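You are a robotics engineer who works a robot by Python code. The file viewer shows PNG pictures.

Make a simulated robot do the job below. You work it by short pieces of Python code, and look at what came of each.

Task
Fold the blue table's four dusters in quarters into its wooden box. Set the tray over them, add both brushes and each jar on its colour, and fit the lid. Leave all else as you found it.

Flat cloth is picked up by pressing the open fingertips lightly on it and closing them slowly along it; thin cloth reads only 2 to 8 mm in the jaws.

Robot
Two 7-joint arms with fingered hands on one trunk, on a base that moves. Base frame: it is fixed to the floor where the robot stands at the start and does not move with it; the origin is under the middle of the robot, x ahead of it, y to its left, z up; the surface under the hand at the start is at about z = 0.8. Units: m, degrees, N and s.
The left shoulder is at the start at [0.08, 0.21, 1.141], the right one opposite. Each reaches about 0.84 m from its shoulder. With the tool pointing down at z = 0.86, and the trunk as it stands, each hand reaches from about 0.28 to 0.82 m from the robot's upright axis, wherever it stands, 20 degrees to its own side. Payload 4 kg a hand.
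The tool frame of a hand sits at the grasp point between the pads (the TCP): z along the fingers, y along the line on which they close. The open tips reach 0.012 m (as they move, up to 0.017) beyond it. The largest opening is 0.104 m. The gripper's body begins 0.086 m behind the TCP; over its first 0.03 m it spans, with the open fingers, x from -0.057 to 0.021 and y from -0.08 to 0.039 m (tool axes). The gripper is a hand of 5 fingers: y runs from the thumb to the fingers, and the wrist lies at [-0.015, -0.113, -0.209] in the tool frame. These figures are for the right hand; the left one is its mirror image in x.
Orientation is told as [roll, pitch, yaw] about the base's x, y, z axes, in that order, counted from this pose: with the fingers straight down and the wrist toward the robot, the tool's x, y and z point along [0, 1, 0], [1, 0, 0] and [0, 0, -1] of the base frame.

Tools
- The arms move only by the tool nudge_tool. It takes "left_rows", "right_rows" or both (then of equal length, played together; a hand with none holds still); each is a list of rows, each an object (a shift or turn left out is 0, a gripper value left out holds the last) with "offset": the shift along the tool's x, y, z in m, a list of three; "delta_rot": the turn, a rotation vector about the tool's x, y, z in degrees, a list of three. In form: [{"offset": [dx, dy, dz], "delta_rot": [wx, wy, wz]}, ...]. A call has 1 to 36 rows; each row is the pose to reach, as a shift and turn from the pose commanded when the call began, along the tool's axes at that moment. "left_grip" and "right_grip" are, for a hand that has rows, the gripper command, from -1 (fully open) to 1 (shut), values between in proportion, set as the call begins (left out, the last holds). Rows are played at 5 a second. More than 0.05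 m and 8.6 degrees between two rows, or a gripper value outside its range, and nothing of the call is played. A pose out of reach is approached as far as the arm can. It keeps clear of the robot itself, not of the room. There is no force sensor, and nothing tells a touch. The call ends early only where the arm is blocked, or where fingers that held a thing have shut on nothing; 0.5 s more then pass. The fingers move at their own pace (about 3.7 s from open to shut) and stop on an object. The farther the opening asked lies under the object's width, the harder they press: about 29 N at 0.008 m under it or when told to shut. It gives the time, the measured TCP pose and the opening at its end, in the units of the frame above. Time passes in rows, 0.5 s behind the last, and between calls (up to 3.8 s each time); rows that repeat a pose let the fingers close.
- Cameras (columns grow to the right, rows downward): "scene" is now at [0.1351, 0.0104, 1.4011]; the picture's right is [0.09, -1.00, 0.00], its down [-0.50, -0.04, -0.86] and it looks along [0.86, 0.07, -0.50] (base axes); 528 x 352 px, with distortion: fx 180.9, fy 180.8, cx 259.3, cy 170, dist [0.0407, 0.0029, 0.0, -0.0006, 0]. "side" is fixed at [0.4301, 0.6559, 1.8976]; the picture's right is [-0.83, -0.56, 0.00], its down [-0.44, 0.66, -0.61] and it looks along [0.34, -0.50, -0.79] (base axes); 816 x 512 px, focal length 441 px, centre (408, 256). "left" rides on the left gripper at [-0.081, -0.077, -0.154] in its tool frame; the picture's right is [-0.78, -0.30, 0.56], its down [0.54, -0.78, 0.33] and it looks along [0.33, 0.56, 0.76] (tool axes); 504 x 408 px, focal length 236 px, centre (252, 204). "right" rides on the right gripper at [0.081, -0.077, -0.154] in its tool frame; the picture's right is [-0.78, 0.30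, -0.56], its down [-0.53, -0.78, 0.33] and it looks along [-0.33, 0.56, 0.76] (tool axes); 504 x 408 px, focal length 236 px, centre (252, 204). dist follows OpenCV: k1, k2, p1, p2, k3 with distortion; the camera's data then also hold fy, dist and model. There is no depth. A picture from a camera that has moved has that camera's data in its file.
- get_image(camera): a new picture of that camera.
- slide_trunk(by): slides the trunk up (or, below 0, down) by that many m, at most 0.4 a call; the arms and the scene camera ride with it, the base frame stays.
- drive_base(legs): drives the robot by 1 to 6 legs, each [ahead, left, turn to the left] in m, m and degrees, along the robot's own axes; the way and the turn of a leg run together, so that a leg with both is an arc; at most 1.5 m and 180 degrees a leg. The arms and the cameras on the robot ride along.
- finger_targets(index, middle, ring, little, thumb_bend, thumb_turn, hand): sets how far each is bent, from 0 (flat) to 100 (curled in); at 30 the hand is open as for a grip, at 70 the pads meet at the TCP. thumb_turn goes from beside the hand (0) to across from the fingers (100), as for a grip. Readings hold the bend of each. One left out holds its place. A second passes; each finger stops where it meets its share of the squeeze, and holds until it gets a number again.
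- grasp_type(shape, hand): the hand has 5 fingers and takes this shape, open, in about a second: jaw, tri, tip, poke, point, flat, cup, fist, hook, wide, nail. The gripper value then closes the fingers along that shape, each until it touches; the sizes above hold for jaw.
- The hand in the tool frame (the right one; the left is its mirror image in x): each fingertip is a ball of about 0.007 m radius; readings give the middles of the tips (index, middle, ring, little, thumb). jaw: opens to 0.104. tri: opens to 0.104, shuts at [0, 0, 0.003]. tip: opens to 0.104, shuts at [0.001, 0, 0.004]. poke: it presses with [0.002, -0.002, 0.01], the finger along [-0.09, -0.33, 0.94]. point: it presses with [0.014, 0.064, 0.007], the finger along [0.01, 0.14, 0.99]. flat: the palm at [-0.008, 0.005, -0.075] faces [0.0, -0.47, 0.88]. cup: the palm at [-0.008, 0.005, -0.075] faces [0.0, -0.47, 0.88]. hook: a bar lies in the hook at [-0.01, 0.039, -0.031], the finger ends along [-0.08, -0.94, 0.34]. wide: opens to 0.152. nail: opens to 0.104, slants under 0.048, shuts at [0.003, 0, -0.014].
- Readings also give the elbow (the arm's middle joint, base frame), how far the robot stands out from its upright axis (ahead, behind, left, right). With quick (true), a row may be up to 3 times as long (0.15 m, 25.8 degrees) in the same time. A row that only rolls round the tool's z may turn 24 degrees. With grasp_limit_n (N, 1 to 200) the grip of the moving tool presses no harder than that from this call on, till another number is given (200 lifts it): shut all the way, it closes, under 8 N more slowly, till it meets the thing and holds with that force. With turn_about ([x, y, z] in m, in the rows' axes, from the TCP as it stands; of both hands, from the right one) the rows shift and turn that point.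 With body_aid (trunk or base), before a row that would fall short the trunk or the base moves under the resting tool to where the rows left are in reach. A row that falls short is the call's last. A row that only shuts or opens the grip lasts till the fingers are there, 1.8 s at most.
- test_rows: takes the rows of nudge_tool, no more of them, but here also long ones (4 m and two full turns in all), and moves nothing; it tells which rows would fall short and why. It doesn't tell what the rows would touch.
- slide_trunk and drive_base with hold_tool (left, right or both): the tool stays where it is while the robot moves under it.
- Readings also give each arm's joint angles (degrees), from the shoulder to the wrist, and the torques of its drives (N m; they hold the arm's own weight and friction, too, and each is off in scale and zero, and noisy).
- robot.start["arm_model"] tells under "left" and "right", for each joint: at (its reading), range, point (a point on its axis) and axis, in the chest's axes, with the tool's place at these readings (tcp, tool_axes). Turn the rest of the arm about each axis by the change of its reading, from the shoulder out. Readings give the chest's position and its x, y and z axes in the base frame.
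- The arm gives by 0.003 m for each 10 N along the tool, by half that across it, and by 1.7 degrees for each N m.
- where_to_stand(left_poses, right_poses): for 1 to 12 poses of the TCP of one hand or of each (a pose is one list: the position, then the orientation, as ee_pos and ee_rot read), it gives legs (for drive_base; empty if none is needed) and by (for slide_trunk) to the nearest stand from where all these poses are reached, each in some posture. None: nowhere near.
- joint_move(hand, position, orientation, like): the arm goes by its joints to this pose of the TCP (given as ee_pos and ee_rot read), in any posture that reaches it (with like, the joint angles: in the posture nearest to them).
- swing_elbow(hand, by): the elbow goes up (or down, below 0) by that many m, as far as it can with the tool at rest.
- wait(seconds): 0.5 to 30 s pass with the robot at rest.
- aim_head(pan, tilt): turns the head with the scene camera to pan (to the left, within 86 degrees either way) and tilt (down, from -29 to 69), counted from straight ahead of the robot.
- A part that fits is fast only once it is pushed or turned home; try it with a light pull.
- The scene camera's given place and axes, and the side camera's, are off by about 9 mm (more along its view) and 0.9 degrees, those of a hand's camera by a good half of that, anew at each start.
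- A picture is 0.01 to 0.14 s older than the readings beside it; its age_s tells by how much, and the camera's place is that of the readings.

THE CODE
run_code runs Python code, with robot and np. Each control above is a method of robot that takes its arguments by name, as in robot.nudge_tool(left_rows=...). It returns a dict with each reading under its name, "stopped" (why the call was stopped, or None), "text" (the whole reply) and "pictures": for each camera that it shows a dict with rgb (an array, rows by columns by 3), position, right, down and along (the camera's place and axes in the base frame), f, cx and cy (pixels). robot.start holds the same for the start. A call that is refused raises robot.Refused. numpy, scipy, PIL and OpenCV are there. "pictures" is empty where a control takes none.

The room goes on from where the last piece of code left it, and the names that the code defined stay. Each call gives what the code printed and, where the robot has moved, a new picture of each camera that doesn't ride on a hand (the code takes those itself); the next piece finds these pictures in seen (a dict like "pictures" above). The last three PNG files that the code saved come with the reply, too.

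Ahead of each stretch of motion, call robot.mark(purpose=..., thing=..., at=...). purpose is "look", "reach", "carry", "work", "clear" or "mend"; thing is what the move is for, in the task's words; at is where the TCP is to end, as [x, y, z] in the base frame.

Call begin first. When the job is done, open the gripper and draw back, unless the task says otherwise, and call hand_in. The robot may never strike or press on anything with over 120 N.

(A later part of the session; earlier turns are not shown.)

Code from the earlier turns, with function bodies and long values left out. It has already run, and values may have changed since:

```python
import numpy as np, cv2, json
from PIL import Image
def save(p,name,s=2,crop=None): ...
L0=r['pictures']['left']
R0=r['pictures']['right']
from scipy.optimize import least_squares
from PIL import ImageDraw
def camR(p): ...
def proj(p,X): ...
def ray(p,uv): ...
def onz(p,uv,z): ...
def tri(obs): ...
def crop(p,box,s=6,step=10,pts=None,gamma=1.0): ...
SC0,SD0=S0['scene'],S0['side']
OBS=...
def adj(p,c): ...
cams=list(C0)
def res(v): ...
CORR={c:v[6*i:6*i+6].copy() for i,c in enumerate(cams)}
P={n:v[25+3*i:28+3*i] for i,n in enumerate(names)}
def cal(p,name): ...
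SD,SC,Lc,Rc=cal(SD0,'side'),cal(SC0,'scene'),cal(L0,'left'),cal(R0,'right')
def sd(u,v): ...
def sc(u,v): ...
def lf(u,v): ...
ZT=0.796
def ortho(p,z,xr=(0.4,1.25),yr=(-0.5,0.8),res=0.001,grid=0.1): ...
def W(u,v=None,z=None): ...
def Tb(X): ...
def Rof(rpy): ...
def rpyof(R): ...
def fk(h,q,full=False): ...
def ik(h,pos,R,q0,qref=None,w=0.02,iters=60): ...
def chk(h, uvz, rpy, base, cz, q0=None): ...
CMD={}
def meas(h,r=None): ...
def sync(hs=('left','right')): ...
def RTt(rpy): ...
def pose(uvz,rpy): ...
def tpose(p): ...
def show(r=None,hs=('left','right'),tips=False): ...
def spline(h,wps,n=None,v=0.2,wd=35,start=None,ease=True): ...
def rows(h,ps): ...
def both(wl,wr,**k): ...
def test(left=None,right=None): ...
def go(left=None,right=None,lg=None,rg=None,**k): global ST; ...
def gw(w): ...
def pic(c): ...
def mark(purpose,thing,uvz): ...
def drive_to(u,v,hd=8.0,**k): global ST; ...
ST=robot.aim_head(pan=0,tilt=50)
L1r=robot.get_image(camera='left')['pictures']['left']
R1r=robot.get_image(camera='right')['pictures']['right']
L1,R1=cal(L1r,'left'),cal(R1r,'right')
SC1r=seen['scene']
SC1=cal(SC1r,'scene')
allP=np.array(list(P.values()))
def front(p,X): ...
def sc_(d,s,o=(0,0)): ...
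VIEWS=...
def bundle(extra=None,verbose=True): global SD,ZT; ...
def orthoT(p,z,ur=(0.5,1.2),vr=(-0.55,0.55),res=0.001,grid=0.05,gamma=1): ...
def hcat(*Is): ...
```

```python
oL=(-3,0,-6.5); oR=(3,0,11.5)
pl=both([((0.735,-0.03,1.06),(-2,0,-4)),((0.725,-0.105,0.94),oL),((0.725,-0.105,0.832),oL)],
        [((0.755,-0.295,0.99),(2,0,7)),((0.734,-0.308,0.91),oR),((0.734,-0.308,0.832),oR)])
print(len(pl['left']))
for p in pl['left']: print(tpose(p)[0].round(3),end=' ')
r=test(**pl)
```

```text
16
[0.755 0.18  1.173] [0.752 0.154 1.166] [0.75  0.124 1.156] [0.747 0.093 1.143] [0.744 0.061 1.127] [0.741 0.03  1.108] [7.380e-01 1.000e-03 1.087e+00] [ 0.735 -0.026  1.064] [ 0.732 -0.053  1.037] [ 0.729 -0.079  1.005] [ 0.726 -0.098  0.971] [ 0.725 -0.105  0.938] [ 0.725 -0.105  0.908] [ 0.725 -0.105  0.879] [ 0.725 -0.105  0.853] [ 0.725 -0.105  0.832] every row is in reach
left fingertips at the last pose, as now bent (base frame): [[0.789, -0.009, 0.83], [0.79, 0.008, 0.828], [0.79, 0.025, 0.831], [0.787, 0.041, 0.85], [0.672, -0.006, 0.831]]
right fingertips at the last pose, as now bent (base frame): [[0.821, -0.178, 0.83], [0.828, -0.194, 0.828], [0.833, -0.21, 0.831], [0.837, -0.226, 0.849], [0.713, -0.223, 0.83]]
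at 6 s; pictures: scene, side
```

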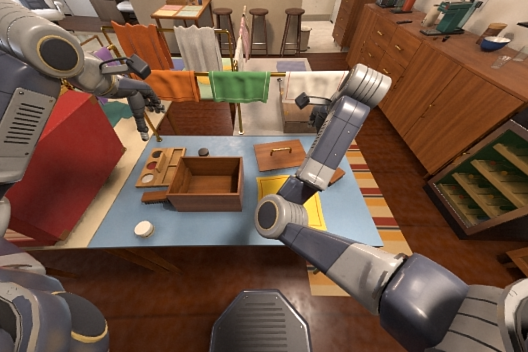

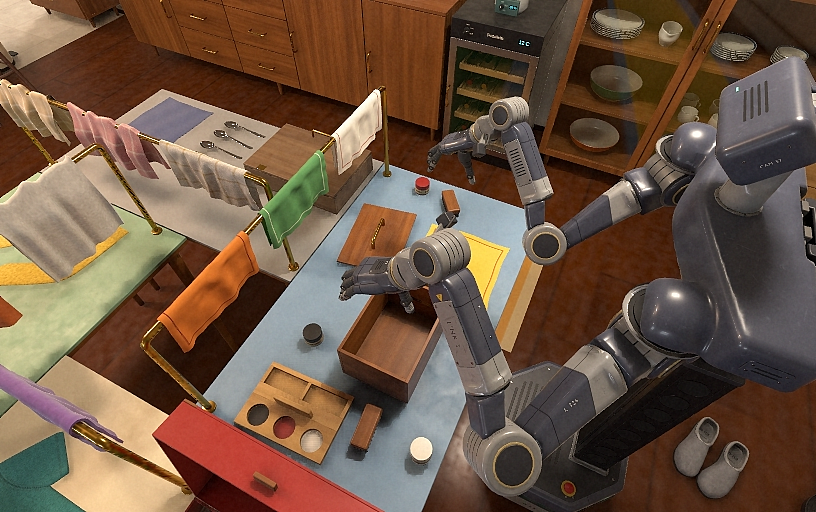

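```python
mark('reach','yellow duster',(0.725,-0.105,0.832))
go(**pl,lg=gw(0.06),rg=gw(0.06)); show(tips=True)
def hands(name='h.png',s=2,gamma=0.9):
    global HL,HR,HLr,HRr
    HLr=robot.get_image(camera='left')['pictures']['left']; HRr=robot.get_image(camera='right')['pictures']['right']
    HL,HR=cal(HLr,'left'),cal(HRr,'right')
    hcat(crop(HL,(0,0,504,408),s,40,gamma=gamma),crop(HR,(0,0,504,408),s,40,gamma=gamma)).save(name)
hands()
```

```text
t 9.9 stopped None base [ 0.226 -0.087] 8.2 chest z 1.2522
  left [ 0.7236 -0.1051  0.8336] [-3.   0.2 -6.4] dev mm [-1.4 -0.1  1.6] w 0.0612 q [19.3, 51.8, -95.4, 85.3, 17.4, -66.3, 74.2] elb [0.52 0.22 1.07]
    bend [47.0, 47.0, 47.0, 47.0, 46.0, 100.0] tips [[-0.0061, 0.0372, 0.0036], [0.0106, 0.0376, 0.0041], [0.0272, 0.0375, 0.0005], [0.0422, 0.0402, -0.0118], [-0.0006, -0.0387, 0.0034]] tq [1.89, 11.27, 4.13, 4.25, -0.66, 0.5, 0.01]
  right [ 0.7326 -0.308   0.8322] [ 3.   0.2 11.2] dev mm [-1.4  0.   0.2] w 0.0592 q [-48.2, 26.6, 78.9, 93.4, 1.6, -73.2, -45.4] elb [ 0.38 -0.19  0.98]
    bend [47.0, 47.0, 47.0, 46.0, 48.0, 100.0] tips [[0.0064, 0.0371, 0.0035], [-0.0111, 0.037, 0.0042], [-0.0266, 0.0364, 0.0005], [-0.0416, 0.0402, -0.0126], [-0.0009, -0.0381, 0.0025]] tq [0.76, 7.3, -3.31, 5.12, 0.47, 0.43, -0.11]
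at 10 s; pictures: scene, side
```

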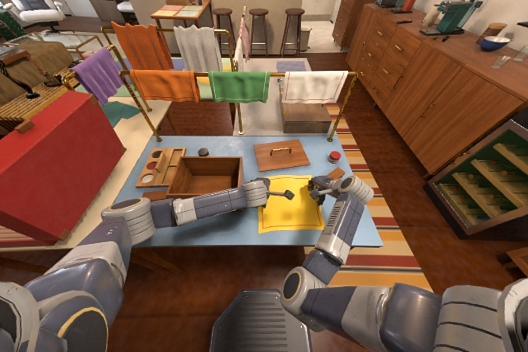

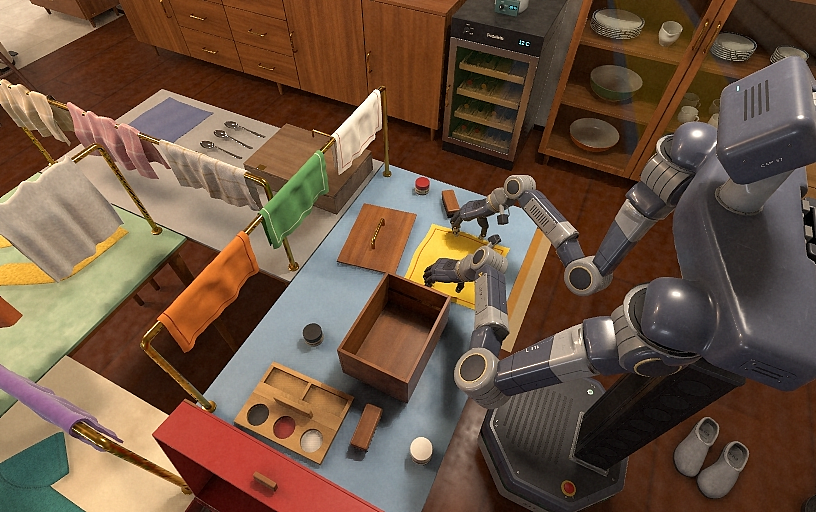

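View /workdir/runs/start0/h.png

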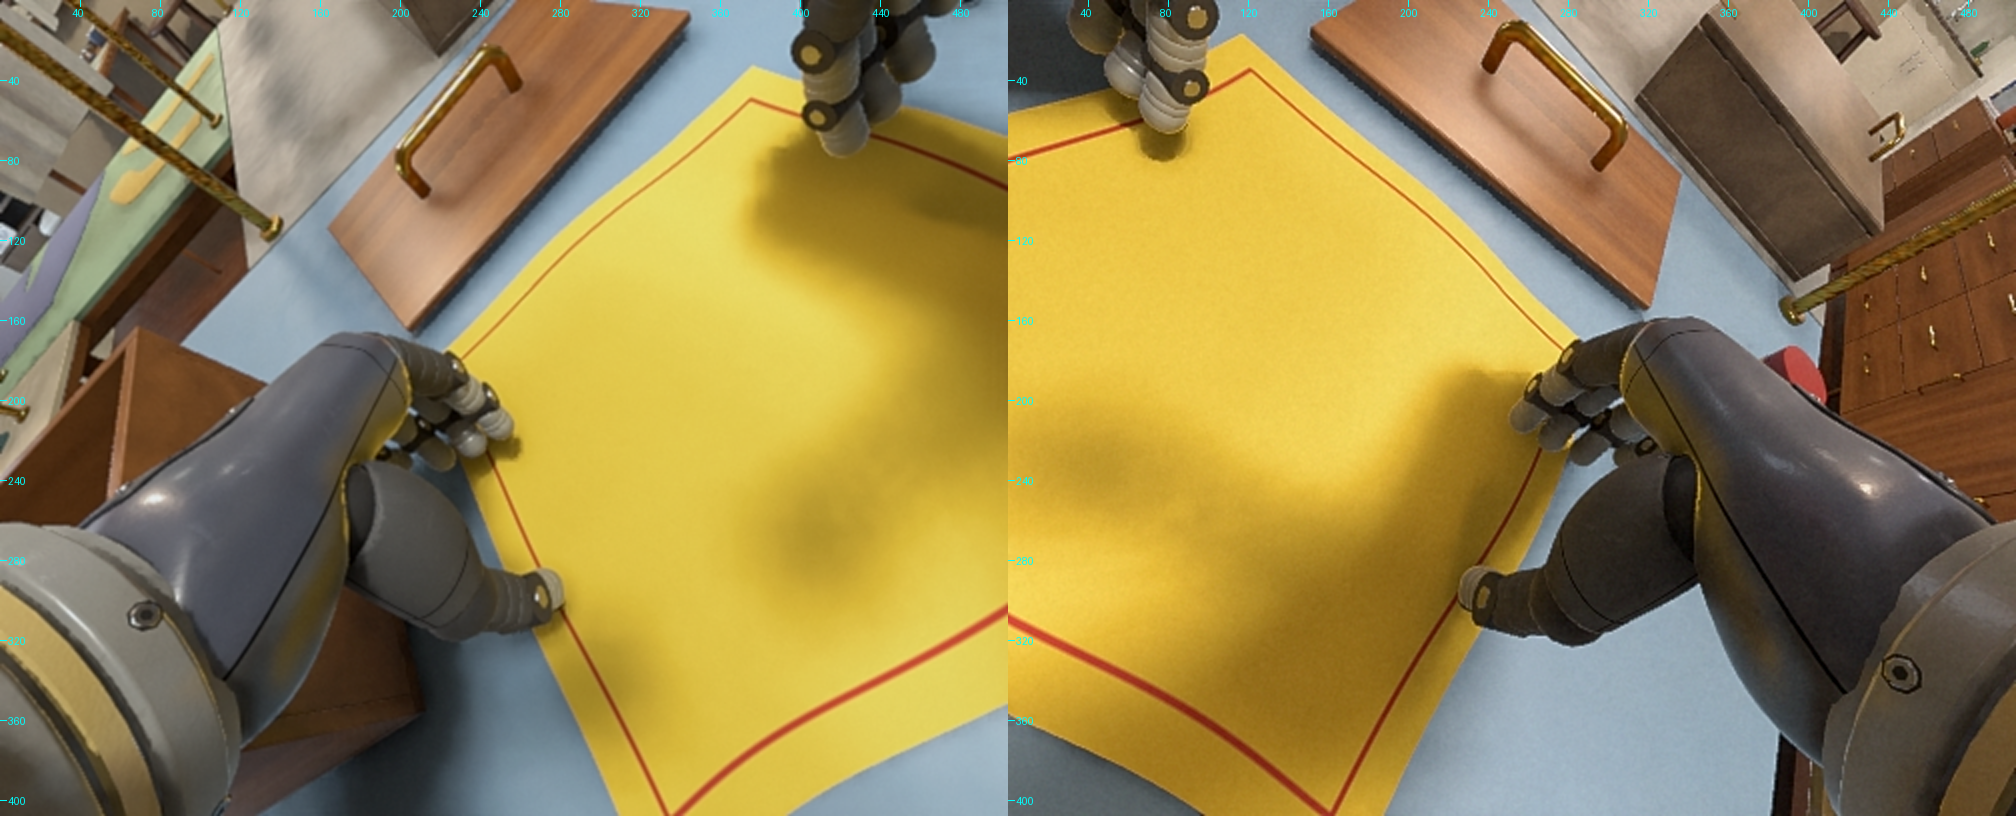

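```python
VIEWS.append(('left',HLr,sc_({'yFR':(753,66),'yiFR':(751,98),'lFL':(329,228),'lNL':(410,329),'lNR':(690,11),'yiNL':(670,817),'gpost':(271,228),'bFR':(138,328)},2)))
VIEWS.append(('right',HRr,sc_({'yFL':(1242,34),'yiFL':(1250,69),'lNL':(1311,30),'lNR':(1651,302),'lFR':(1681,179),'postR':(1793,310),'yiNR':(1331,816)},2,(-504,0))))
bundle()
def tips(h,r=None):
    r=r or ST; p,R=meas(h,r); return np.array(r[h+'_fingertips'])@R.T+p
HL,HR=cal(HLr,'left'),cal(HRr,'right')
allt=np.vstack([tips('left'),tips('right')]); print(Tb(allt).round(4))
hcat(crop(HL,(190,0,504,330),3,20,pts=proj(HL,allt)),crop(HR,(0,0,330,330),3,20,pts=proj(HR,allt))).save('a.png')
```

```text
side [-1.8  5.3 10.9] [ 0.15  0.37 -0.14]
scene [-7.1  1.9 -5.5] [-0.8   0.24  0.32]
left [ 0.1 -3.3 -7.6] [-0.03 -0.14  0.12]
right [-0.8  0.6 -0.3] [-0.29 -0.32 -0.16]
cost 79.3 375 zt 0.7966
b0FR [ 0.8637 -0.0089  0.7962]
b0NL [0.6792 0.2457 0.7993]
b0NR [ 0.6791 -0.0096  0.7968]
bFL [0.8637 0.2452 0.9272]
bFR [ 0.8639 -0.0084  0.9273]
bNL [0.6789 0.2456 0.9271]
bNR [ 0.6792 -0.0099  0.9273]
giBL [1.0949 0.1097 1.0517]
giBR [ 1.0971 -0.1001  1.0493]
gpost [1.1728 0.023  0.8017]
lFL [ 1.0623 -0.0498  0.8079]
lFR [ 1.1072 -0.3009  0.8075]
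lNL [ 0.8804 -0.0826  0.8077]
lNR [ 0.9257 -0.3322  0.8088]
oiBL [1.0963 0.4138 1.0558]
oiBR [1.0974 0.2029 1.0515]
postR [ 1.1098 -0.4729  0.8009]
tFL [1.0311 0.4686 0.811 ]
tFR [1.0374 0.3039 0.8108]
tNL [0.794  0.4597 0.8109]
tNR [0.8018 0.2939 0.811 ]
wiBL [ 1.1032 -0.1987  1.0448]
wiBR [ 1.0983 -0.4106  1.047 ]
yFL [ 0.8503 -0.0669  0.7983]
yFR [ 0.8655 -0.3267  0.7974]
yNL [ 0.5873 -0.0774  0.7978]
yNR [ 0.6026 -0.338   0.7983]
yiFL [ 0.8359 -0.0856  0.7985]
yiFR [ 0.8462 -0.3108  0.7984]
yiNL [ 0.609  -0.0949  0.7973]
yiNR [ 0.6197 -0.3202  0.7977]
[[ 0.7599 -0.1155  0.8302]
 [ 0.7621 -0.099   0.8288]
 [ 0.7639 -0.0823  0.8315]
 [ 0.7684 -0.0671  0.843 ]
 [ 0.6851 -0.1016  0.8304]
 [ 0.7677 -0.2943  0.8289]
 [ 0.771  -0.3114  0.8273]
 [ 0.7734 -0.3269  0.8302]
 [ 0.7802 -0.3415  0.8425]
 [ 0.6953 -0.3161  0.8298]]
at 10 s; pictures: a.png
```

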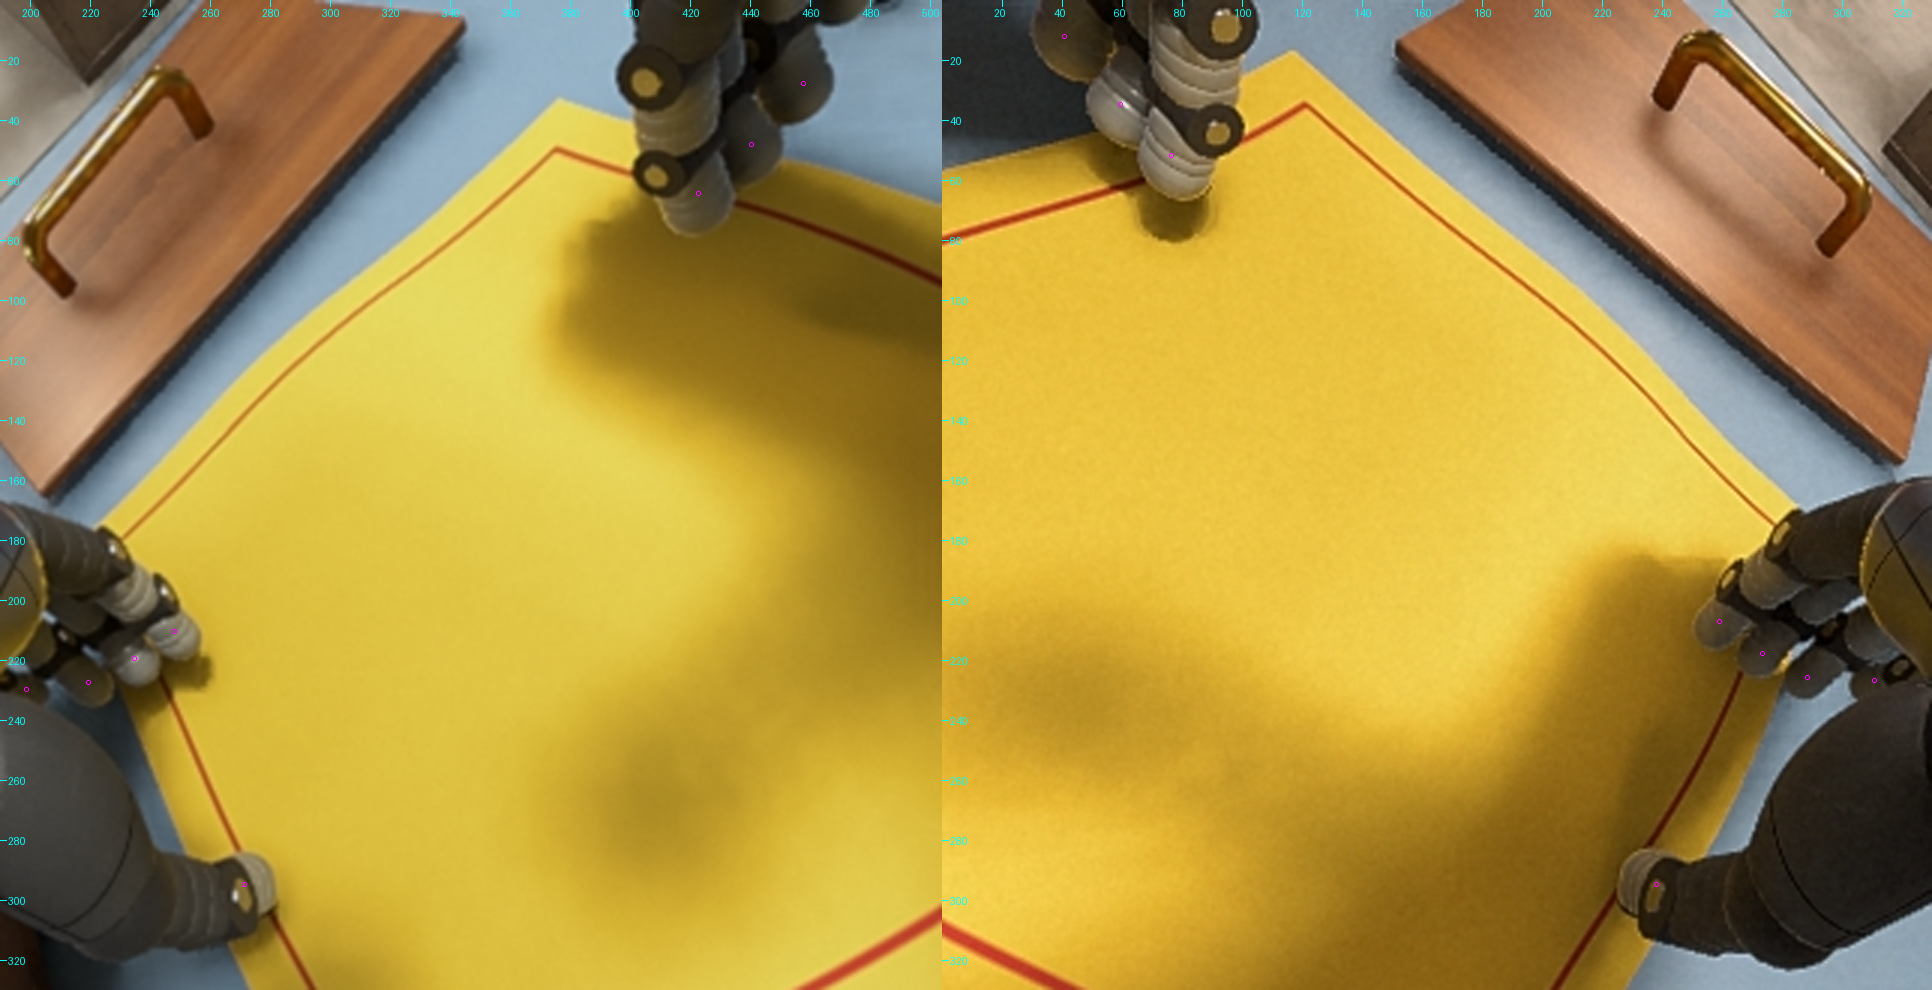

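```python
oL=(-3,-1.5,-6.5); oR=(3,-1.5,11.5)
mark('reach','yellow duster',(0.7265,-0.105,0.807))
go(**both([((0.7265,-0.105,0.807),oL)],[((0.7355,-0.308,0.807),oR)],n=4)); show(tips=True)
print(Tb(tips('left')).round(4),Tb(tips('right')).round(4))
hands()
```

```text
t 11.2 stopped None base [ 0.226 -0.087] 8.2 chest z 1.2526
  left [ 0.725  -0.1057  0.8124] [-2.9 -1.1 -6.5] dev mm [-1.5 -0.7  5.4] w 0.0605 q [18.9, 49.3, -96.5, 81.9, 13.6, -62.9, 75.4] elb [0.52 0.22 1.06]
    bend [47.0, 47.0, 47.0, 47.0, 47.0, 100.0] tips [[-0.0061, 0.0372, 0.0036], [0.0109, 0.0368, 0.0036], [0.0272, 0.0375, 0.0005], [0.0422, 0.0402, -0.0118], [-0.0006, -0.0387, 0.0034]] tq [1.41, 8.51, 1.6, 1.87, -0.07, -0.01, -0.03]
  right [ 0.7341 -0.3076  0.8123] [ 3.  -1.2 11.6] dev mm [-1.4  0.4  5.3] w 0.0592 q [-49.0, 24.5, 80.0, 90.1, 5.1, -68.7, -46.8] elb [ 0.37 -0.19  0.98]
    bend [47.0, 47.0, 47.0, 46.0, 48.0, 100.0] tips [[0.0064, 0.0371, 0.0035], [-0.0111, 0.037, 0.0042], [-0.0266, 0.0364, 0.0005], [-0.0416, 0.0402, -0.0126], [-0.0009, -0.0381, 0.0025]] tq [0.32, 4.92, -2.09, 1.69, -0.21, -0.18, -0.13]
[[ 0.7613 -0.1162  0.8098]
 [ 0.7629 -0.0993  0.809 ]
 [ 0.7654 -0.083   0.8112]
 [ 0.7696 -0.0678  0.8228]
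 [ 0.6866 -0.1021  0.8083]] [[ 0.7692 -0.2937  0.8099]
 [ 0.7727 -0.3108  0.8083]
 [ 0.7752 -0.3262  0.8112]
 [ 0.7818 -0.3409  0.8235]
 [ 0.697  -0.316   0.809 ]]
at 11 s; pictures: scene, side
```

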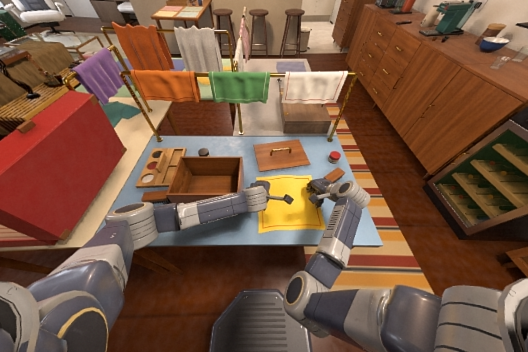

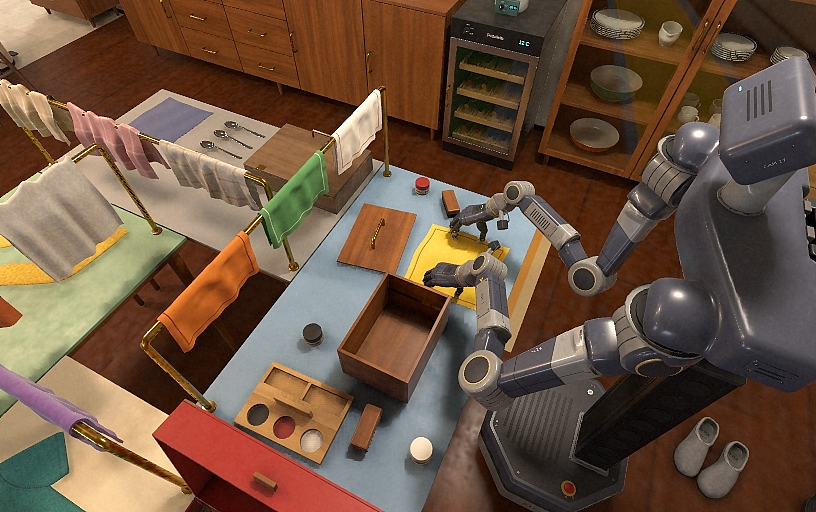

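```python
mark('work','yellow duster',(0.7265,-0.105,0.808))
go(**both([((0.7265,-0.105,0.808),oL)],[((0.7355,-0.308,0.808),oR)],n=11),lg=1,rg=1); show(tips=True)
hands()
```

```text
t 16.5 stopped None base [ 0.226 -0.087] 8.2 chest z 1.2523
  left [ 0.7248 -0.106   0.8111] [-2.9 -1.5 -6.6] dev mm [-1.7 -1.   3.1] w 0.0 q [19.1, 49.0, -96.8, 82.2, 12.7, -62.8, 75.9] elb [0.52 0.22 1.06]
    bend [72.0, 73.0, 72.0, 72.0, 62.0, 100.0] tips [[-0.0058, -0.0027, 0.0015], [0.01, -0.0035, 0.0016], [0.0269, 0.0001, 0.0009], [0.0431, 0.0015, -0.0119], [0.0008, -0.0147, 0.0016]] tq [2.1, 9.54, 2.86, 3.41, -0.48, 0.12, -0.02]
  right [ 0.7344 -0.3073  0.8112] [ 3.1 -1.4 11.6] dev mm [-1.1  0.7  3.2] w 0.0 q [-49.3, 24.2, 80.3, 90.1, 5.5, -68.4, -46.8] elb [ 0.37 -0.19  0.98]
    bend [71.0, 73.0, 72.0, 72.0, 62.0, 100.0] tips [[0.0058, -0.0018, 0.0024], [-0.0109, -0.0017, 0.0018], [-0.0264, 0.0001, 0.0015], [-0.0416, 0.0015, -0.0137], [-0.0001, -0.0144, 0.0013]] tq [0.48, 4.79, -1.91, 3.45, -0.12, 0.29, -0.14]
at 17 s; pictures: scene, side
```

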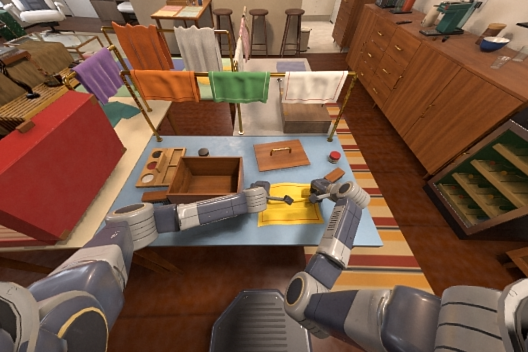

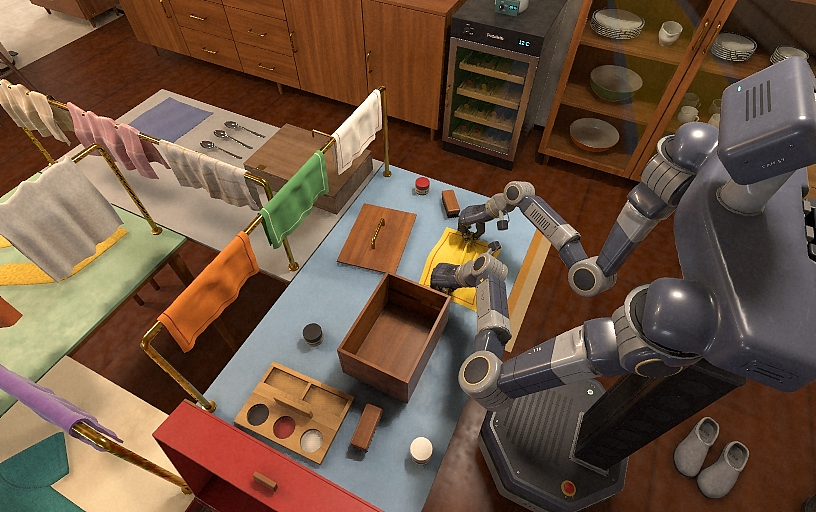

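View /workdir/runs/start0/h.png

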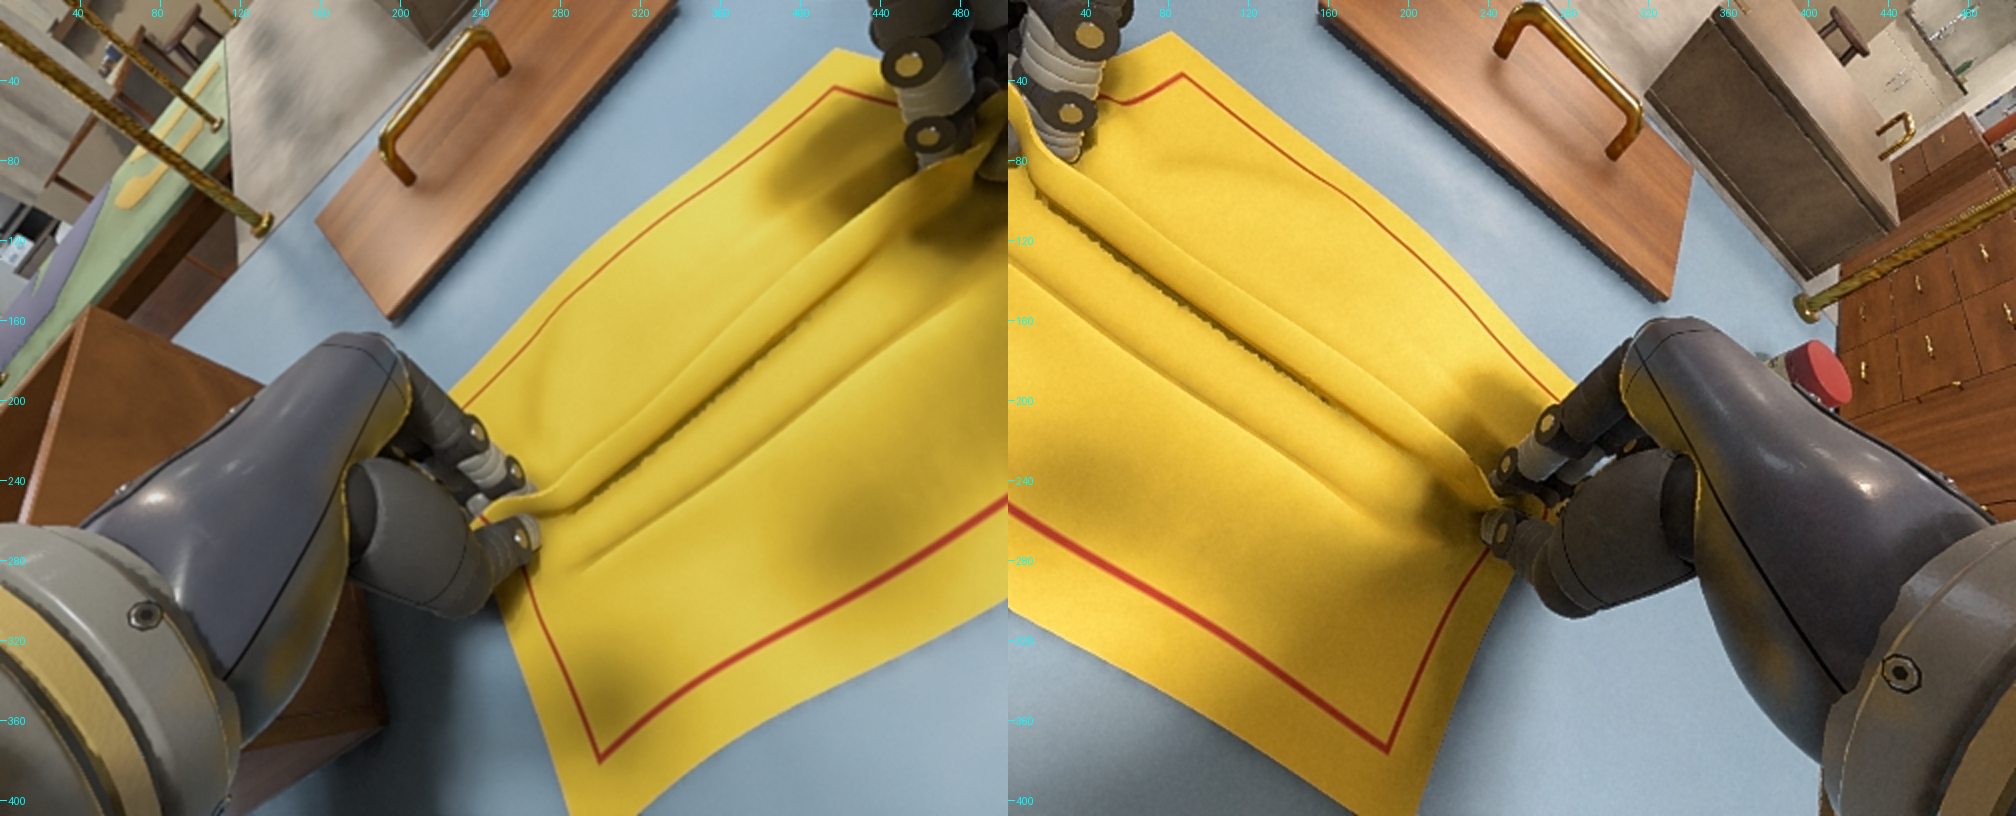

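```python
ZT=0.80
print(Tb(tips('left')).round(4),Tb(tips('right')).round(4))
hcat(orthoT(HL,0.799,(0.56,0.9),(-0.38,-0.03),0.0005),orthoT(HR,0.799,(0.56,0.9),(-0.38,-0.03),0.0005)).save('a.png')
```

```text
[[ 0.7215 -0.1115  0.8098]
 [ 0.7225 -0.0958  0.8089]
 [ 0.728  -0.0794  0.8088]
 [ 0.7311 -0.0628  0.8208]
 [ 0.7103 -0.1036  0.8091]] [[ 0.7315 -0.3018  0.8091]
 [ 0.7349 -0.3182  0.8088]
 [ 0.7398 -0.333   0.8083]
 [ 0.7441 -0.3485  0.8227]
 [ 0.7203 -0.3102  0.8095]]
at 17 s; pictures: a.png
```

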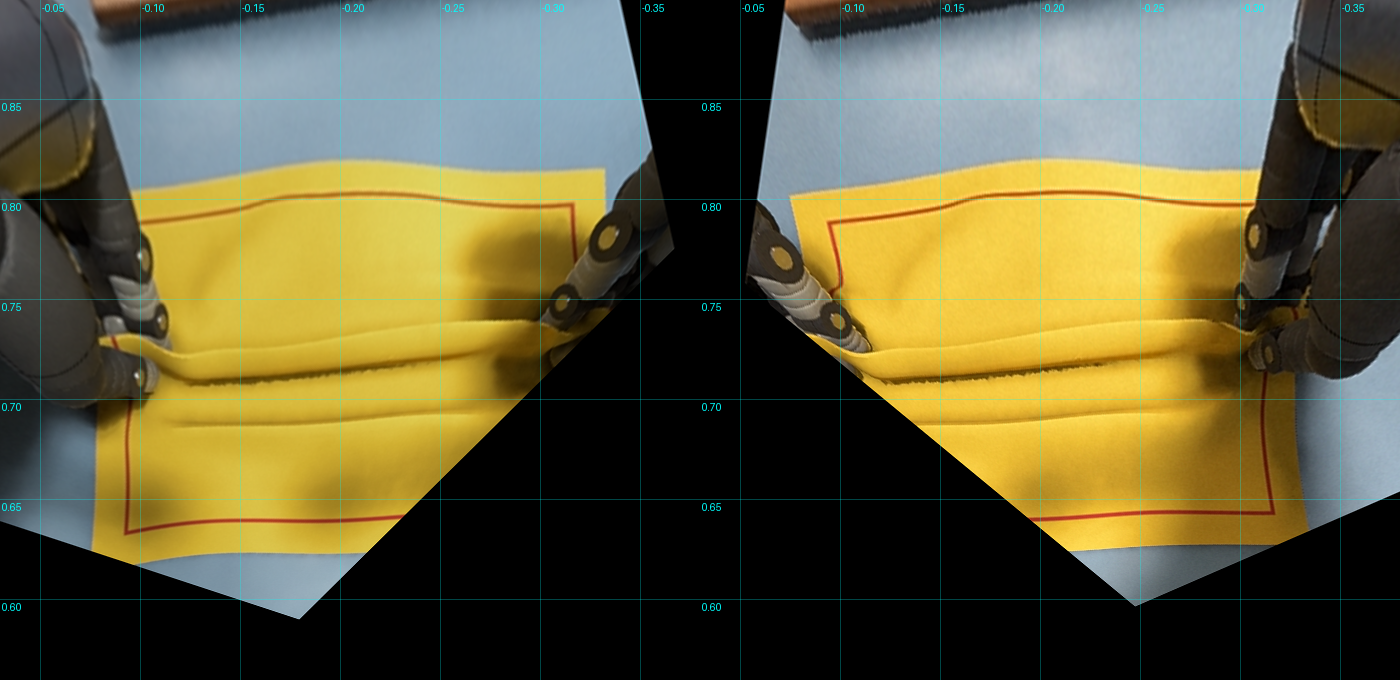

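```python
def handpts(h,w=0.0):
    g=w/2+0.007
    S=[]
    for x,dz in((0.006,0),(-0.011,0),(-0.028,-0.004),(-0.043,-0.017)):
        S+=[(x,g,0.003+dz,0.0075),(x,0.55*g+0.025,-0.022+dz*0.7,0.009),(x,0.3*g+0.033,-0.048+dz*0.4,0.0095),(x,0.026,-0.085,0.013)]
    S+=[(0,-g,0.002,0.008),(0,-0.7*g-0.018,-0.022,0.011),(0,-0.4*g-0.028,-0.05,0.015),(0,-0.035,-0.08,0.02)]
    for x in(0,-0.035): S+=[(x,0.0,-0.1,0.021),(x,-0.03,-0.118,0.022)]
    S+=[(-0.015,-0.058,-0.135,0.036),(-0.015,-0.085,-0.17,0.04),(-0.015,-0.113,-0.209,0.055),(0.081,-0.077,-0.16,0.026),(0.045,-0.077,-0.16,0.012)]
    S=np.array(S)
    if h=='left': S[:,0]*=-1
    return S
OBST={'boxN':((0.679,-0.009,0.8),(0.686,0.246,0.93)),'boxF':((0.857,-0.009,0.8),(0.864,0.246,0.93)),'boxR':((0.679,-0.009,0.8),(0.864,-0.002,0.93)),'boxL':((0.679,0.239,0.8),(0.864,0.246,0.93)),
'table':((0.548,-0.52,0.7),(1.16,0.52,0.8)),'rail':((1.095,-0.48,1.14),(1.12,0.48,1.162)),'postR':((1.1,-0.483,0.8),(1.12,-0.463,1.16)),'postL':((1.1,0.463,0.8),(1.12,0.483,1.16)),
'grail':((1.163,0.013,0.8),(1.19,0.033,1.162)),'grail2':((1.19,0.0,1.03),(1.9,0.045,1.165))}
def dbox(X,b):
    lo,hi=np.array(b[0]),np.array(b[1]); d=np.maximum(lo-X,X-hi)
    return np.linalg.norm(np.maximum(d,0),axis=1)+np.minimum(d.max(1),0)
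def chest(r=None):
    r=r or ST; return np.array(r['chest position']),np.array(r['chest axes']).T
def clear(h,ps,w=0.0,skip=(),q0=None,ch=None):
    c,Rc_=ch or chest(); q=np.array(ST[h+'_joint angles'] if q0 is None else q0); S=handpts(h,w); best={}; emax=0
    for i,(p,R) in enumerate(ps):
        q,e,er,pts=ik(h,Rc_.T@(p-c),Rc_.T@R,q,w=0,iters=14); emax=max(emax,e)
        A=Tb(pts@Rc_.T+c); X=Tb(S[:,:3]@R.T+p)
        arm=np.array([A[3]+(A[5]-A[3])*t for t in np.linspace(0,1,8)]+[A[1]+(A[3]-A[1])*t for t in np.linspace(0,1,6)])
        for n,b in OBST.items():
            if n in skip: continue
            d=dbox(X,b)-S[:,3]; k=d.argmin()
            if d[k]<best.get(n,(9,))[0]: best[n]=(round(d[k],3),i,S[k,:3].round(3).tolist())
            d=(dbox(arm,b)-0.055).min()
            if d<best.get(n+'_arm',(9,))[0]: best[n+'_arm']=(round(d,3),i)
    print(h,'ikerr %.3f'%emax,'q',q.round(0).tolist(),{n:tuple(float(x) if isinstance(x,np.floating) else x for x in v) for n,v in best.items() if v[0]<0.035})
pl=both([((0.735,-0.107,0.86),(-3,-3,-7)),((0.79,-0.111,0.915),(-3,-6,-8)),((0.865,-0.114,0.93),(-3,-10,-8))],
        [((0.742,-0.310,0.86),(3,-3,11)),((0.794,-0.315,0.915),(3,-6,10)),((0.865,-0.318,0.93),(3,-10,10))],v=0.12)
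for h in pl: clear(h,pl[h])
mark('work','yellow duster',(0.865,-0.114,0.93))
go(**pl); show(); hands()
```

```text
left ikerr 0.000 q [9.0, 60.0, -75.0, 67.0, 22.0, -58.0, 57.0] {'boxN': (0.032, 0, [0.035, -0.03, -0.118]), 'boxR': (0.03, 0, [0.035, -0.03, -0.118]), 'table': (0.011, 0, [0.011, 0.007, 0.003])}
right ikerr 0.000 q [-25.0, 47.0, 60.0, 77.0, -5.0, -70.0, -47.0] {'table': (0.01, 0, [-0.011, 0.007, 0.003])}
t 19.8 stopped None base [ 0.226 -0.087] 8.2 chest z 1.2521
  left [ 0.8633 -0.1149  0.9306] [-2.9 -9.8 -8.1] dev mm [-1.7 -0.9  0.6] w 0.0 q [10.8, 65.4, -83.5, 69.2, 25.8, -57.2, 62.8] elb [0.57 0.19 1.12]
  right [ 0.8638 -0.3184  0.9304] [  3. -10.  10.] dev mm [-1.2 -0.4  0.4] w 0.0 q [-26.9, 47.8, 63.9, 79.3, -6.0, -70.8, -48.9] elb [ 0.49 -0.18  1.04]
at 20 s; pictures: scene, side
```

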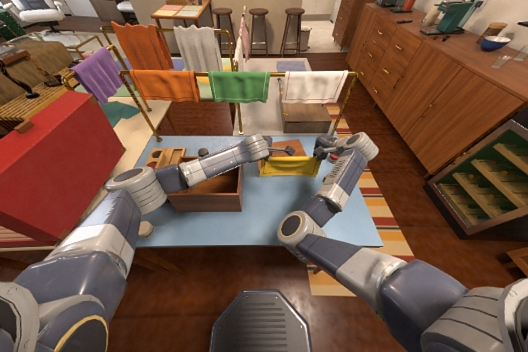

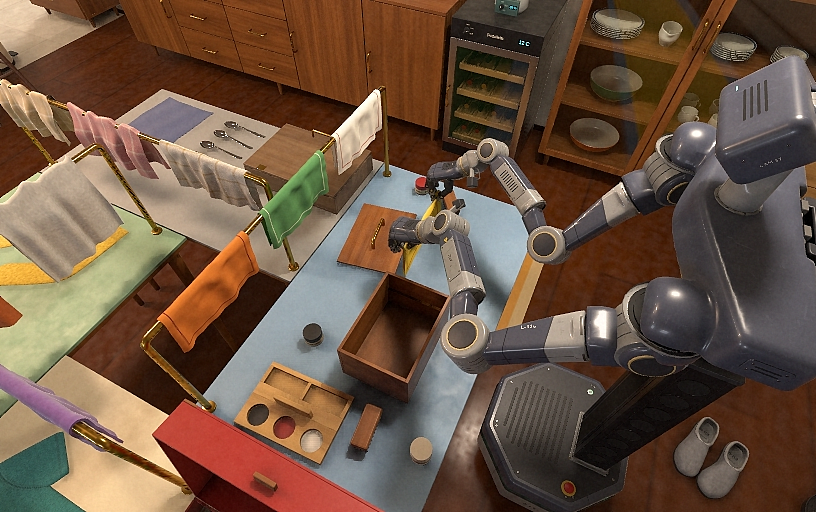

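View /workdir/runs/start0/h.png

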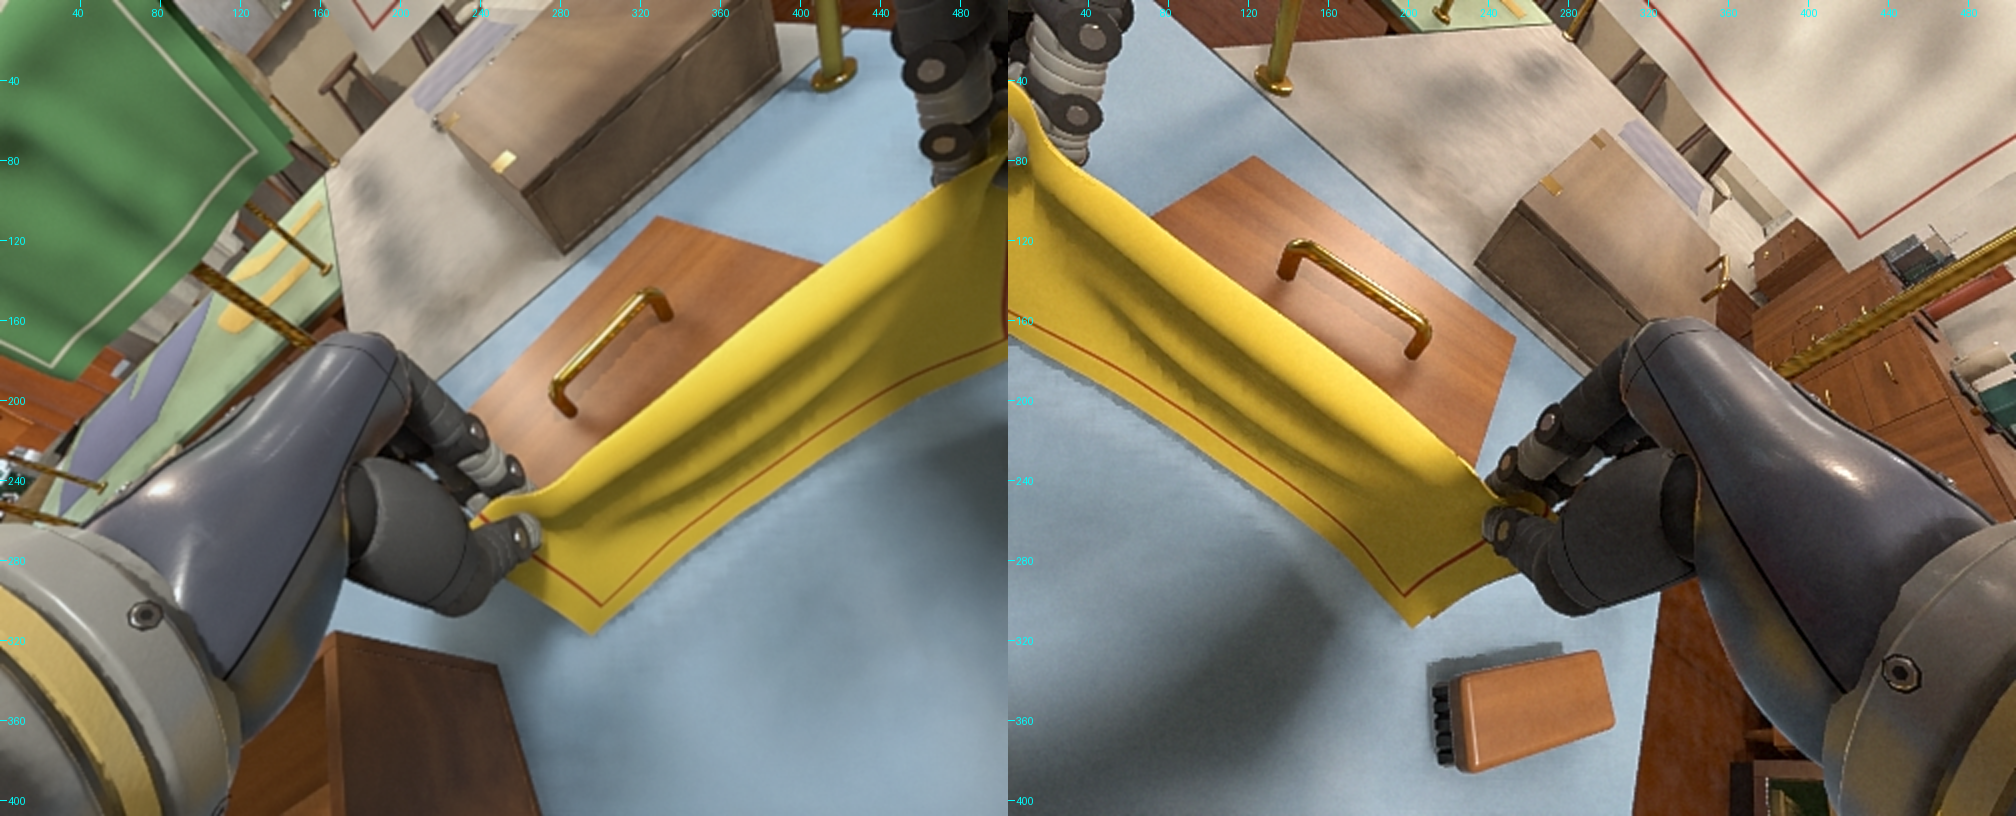

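```python
pl=both([((0.83,-0.114,0.897),(-3,-14,-8)),((0.78,-0.114,0.86),(-3,-21,-8)),((0.74,-0.114,0.831),(-3,-26,-8)),((0.715,-0.114,0.823),(-3,-28,-8))],
        [((0.83,-0.318,0.897),(3,-14,10)),((0.78,-0.319,0.86),(3,-21,10)),((0.74,-0.319,0.831),(3,-26,10)),((0.715,-0.319,0.823),(3,-28,10))],v=0.11)
for h in pl: clear(h,pl[h])
r=test(**pl)
if 'every row is in reach' in r['text']:
    mark('work','yellow duster',(0.715,-0.114,0.823))
    go(**pl); show(); hands()
```

```text
left ikerr 0.000 q [38.0, 21.0, -102.0, 86.0, -43.0, -51.0, 82.0] {'boxN': (0.032, 7, [0.035, -0.03, -0.118]), 'boxR': (0.032, 7, [0.035, -0.03, -0.118]), 'table': (0.01, 10, [-0.0, -0.007, 0.002])}
right ikerr 0.000 q [-55.0, -23.0, 53.0, 95.0, 49.0, -19.0, -31.0] {'table': (0.01, 10, [0.0, -0.007, 0.002])}
every row is in reach
left fingertips at the last pose, as now bent (base frame): [[0.722, -0.02, 0.82], [0.72, -0.004, 0.82], [0.723, 0.013, 0.822], [0.72, 0.029, 0.833], [0.71, -0.014, 0.816]]
right fingertips at the last pose, as now bent (base frame): [[0.75, -0.211, 0.821], [0.754, -0.227, 0.819], [0.76, -0.242, 0.821], [0.761, -0.258, 0.834], [0.741, -0.22, 0.816]]
t 23.2 stopped None base [ 0.226 -0.087] 8.2 chest z 1.2519
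  left [ 0.7135 -0.1146  0.8231] [ -2.7 -28.   -8.3] dev mm [-1.5 -0.6  0.1] w 0.0 q [28.5, 36.7, -110.8, 86.8, -34.2, -62.0, 96.8] elb [0.46 0.23 1.02]
  right [ 0.7135 -0.3189  0.8239] [  3.  -27.9   9.8] dev mm [-1.5  0.1  0.9] w 0.0 q [-85.8, 22.2, 128.6, 95.8, 47.7, -54.5, -79.0] elb [ 0.3  -0.17  0.98]
at 23 s; pictures: scene, side
```

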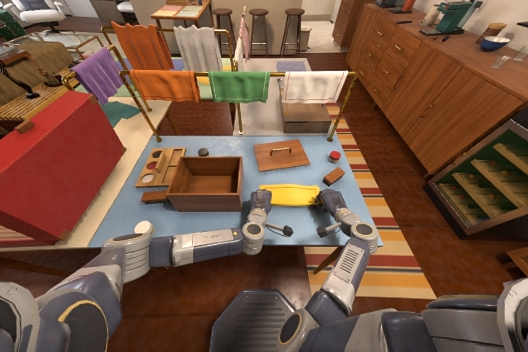

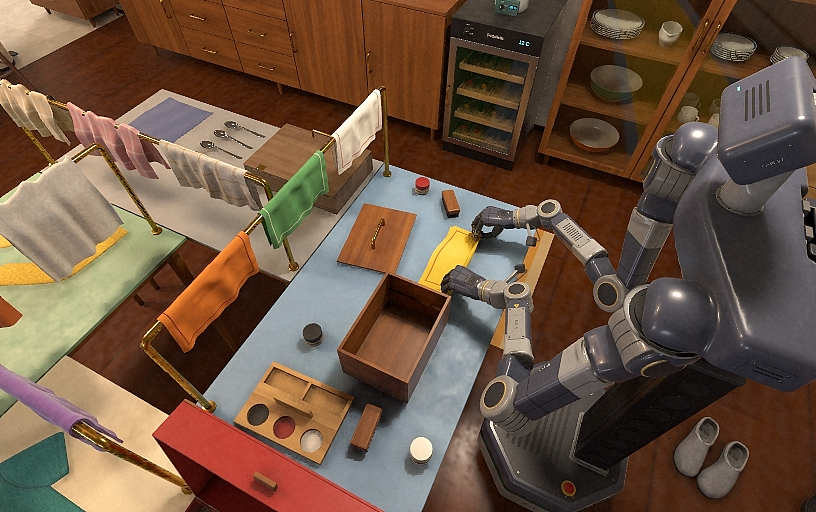

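View /workdir/runs/start0/h.png

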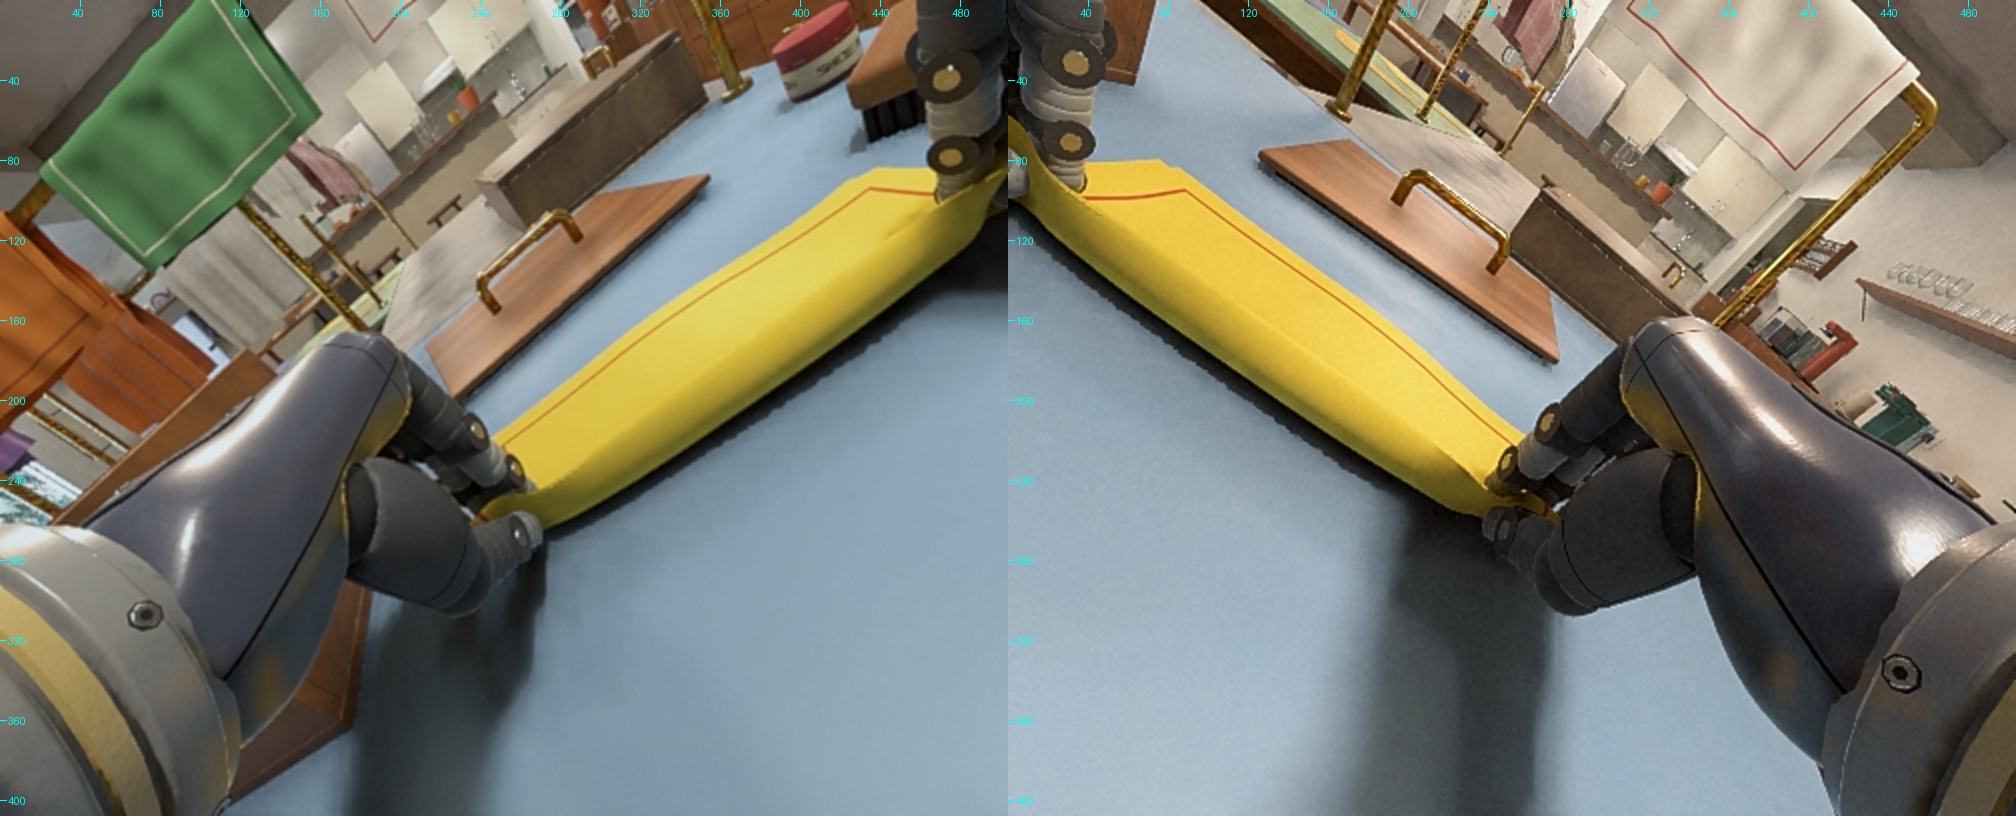

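```python
def hold(h,n): return [CMD[h]]*n
def cat(h,*segs):
    """segs: (waypoints,kw) or int (hold rows)"""
    out=[]; cur=CMD[h]
    for s in segs:
        if isinstance(s,int): out+=[cur]*s
        else: out+=spline(h,s[0],start=cur,**s[1]); cur=out[-1]
    return out
def pad(**k):
    n=max(len(v) for v in k.values()); return {h:v+[v[-1]]*(n-len(v)) for h,v in k.items()}
pl=pad(left=cat('left',3,([((0.692,-0.114,0.833),(-3,-28,-8)),((0.675,-0.116,0.865),(-3,-24,-10))],dict(n=5)),([((0.70,-0.165,0.92),(0,-8,-45)),((0.755,-0.211,0.89),(0,0,-90))],dict(wd=40))),
       right=cat('right',3,([((0.692,-0.319,0.833),(3,-28,10)),((0.675,-0.325,0.865),(3,-24,12))],dict(n=5)),([((0.71,-0.41,0.95),(0,-5,40))],dict(n=10))))
print(len(pl['left']))
for h in pl: clear(h,pl[h],0.06)
r=test(**pl)
```

```text
22
left ikerr 0.000 q [-2.0, 64.0, -71.0, 47.0, 87.0, -60.0, -53.0] {'table': (-0.004, 2, [-0.0, -0.037, 0.002])}
right ikerr 0.000 q [9.0, 32.0, 35.0, 92.0, 25.0, -110.0, -69.0] {'table': (-0.004, 2, [0.0, -0.037, 0.002])}
every row is in reach
left fingertips at the last pose, as now bent (base frame): [[0.769, -0.104, 0.888], [0.785, -0.1, 0.889], [0.802, -0.101, 0.89], [0.818, -0.101, 0.903], [0.773, -0.091, 0.89]]
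right fingertips at the last pose, as now bent (base frame): [[0.754, -0.304, 0.947], [0.765, -0.317, 0.947], [0.779, -0.326, 0.949], [0.79, -0.335, 0.963], [0.75, -0.317, 0.948]]
at 23 s; pictures: scene, side
```

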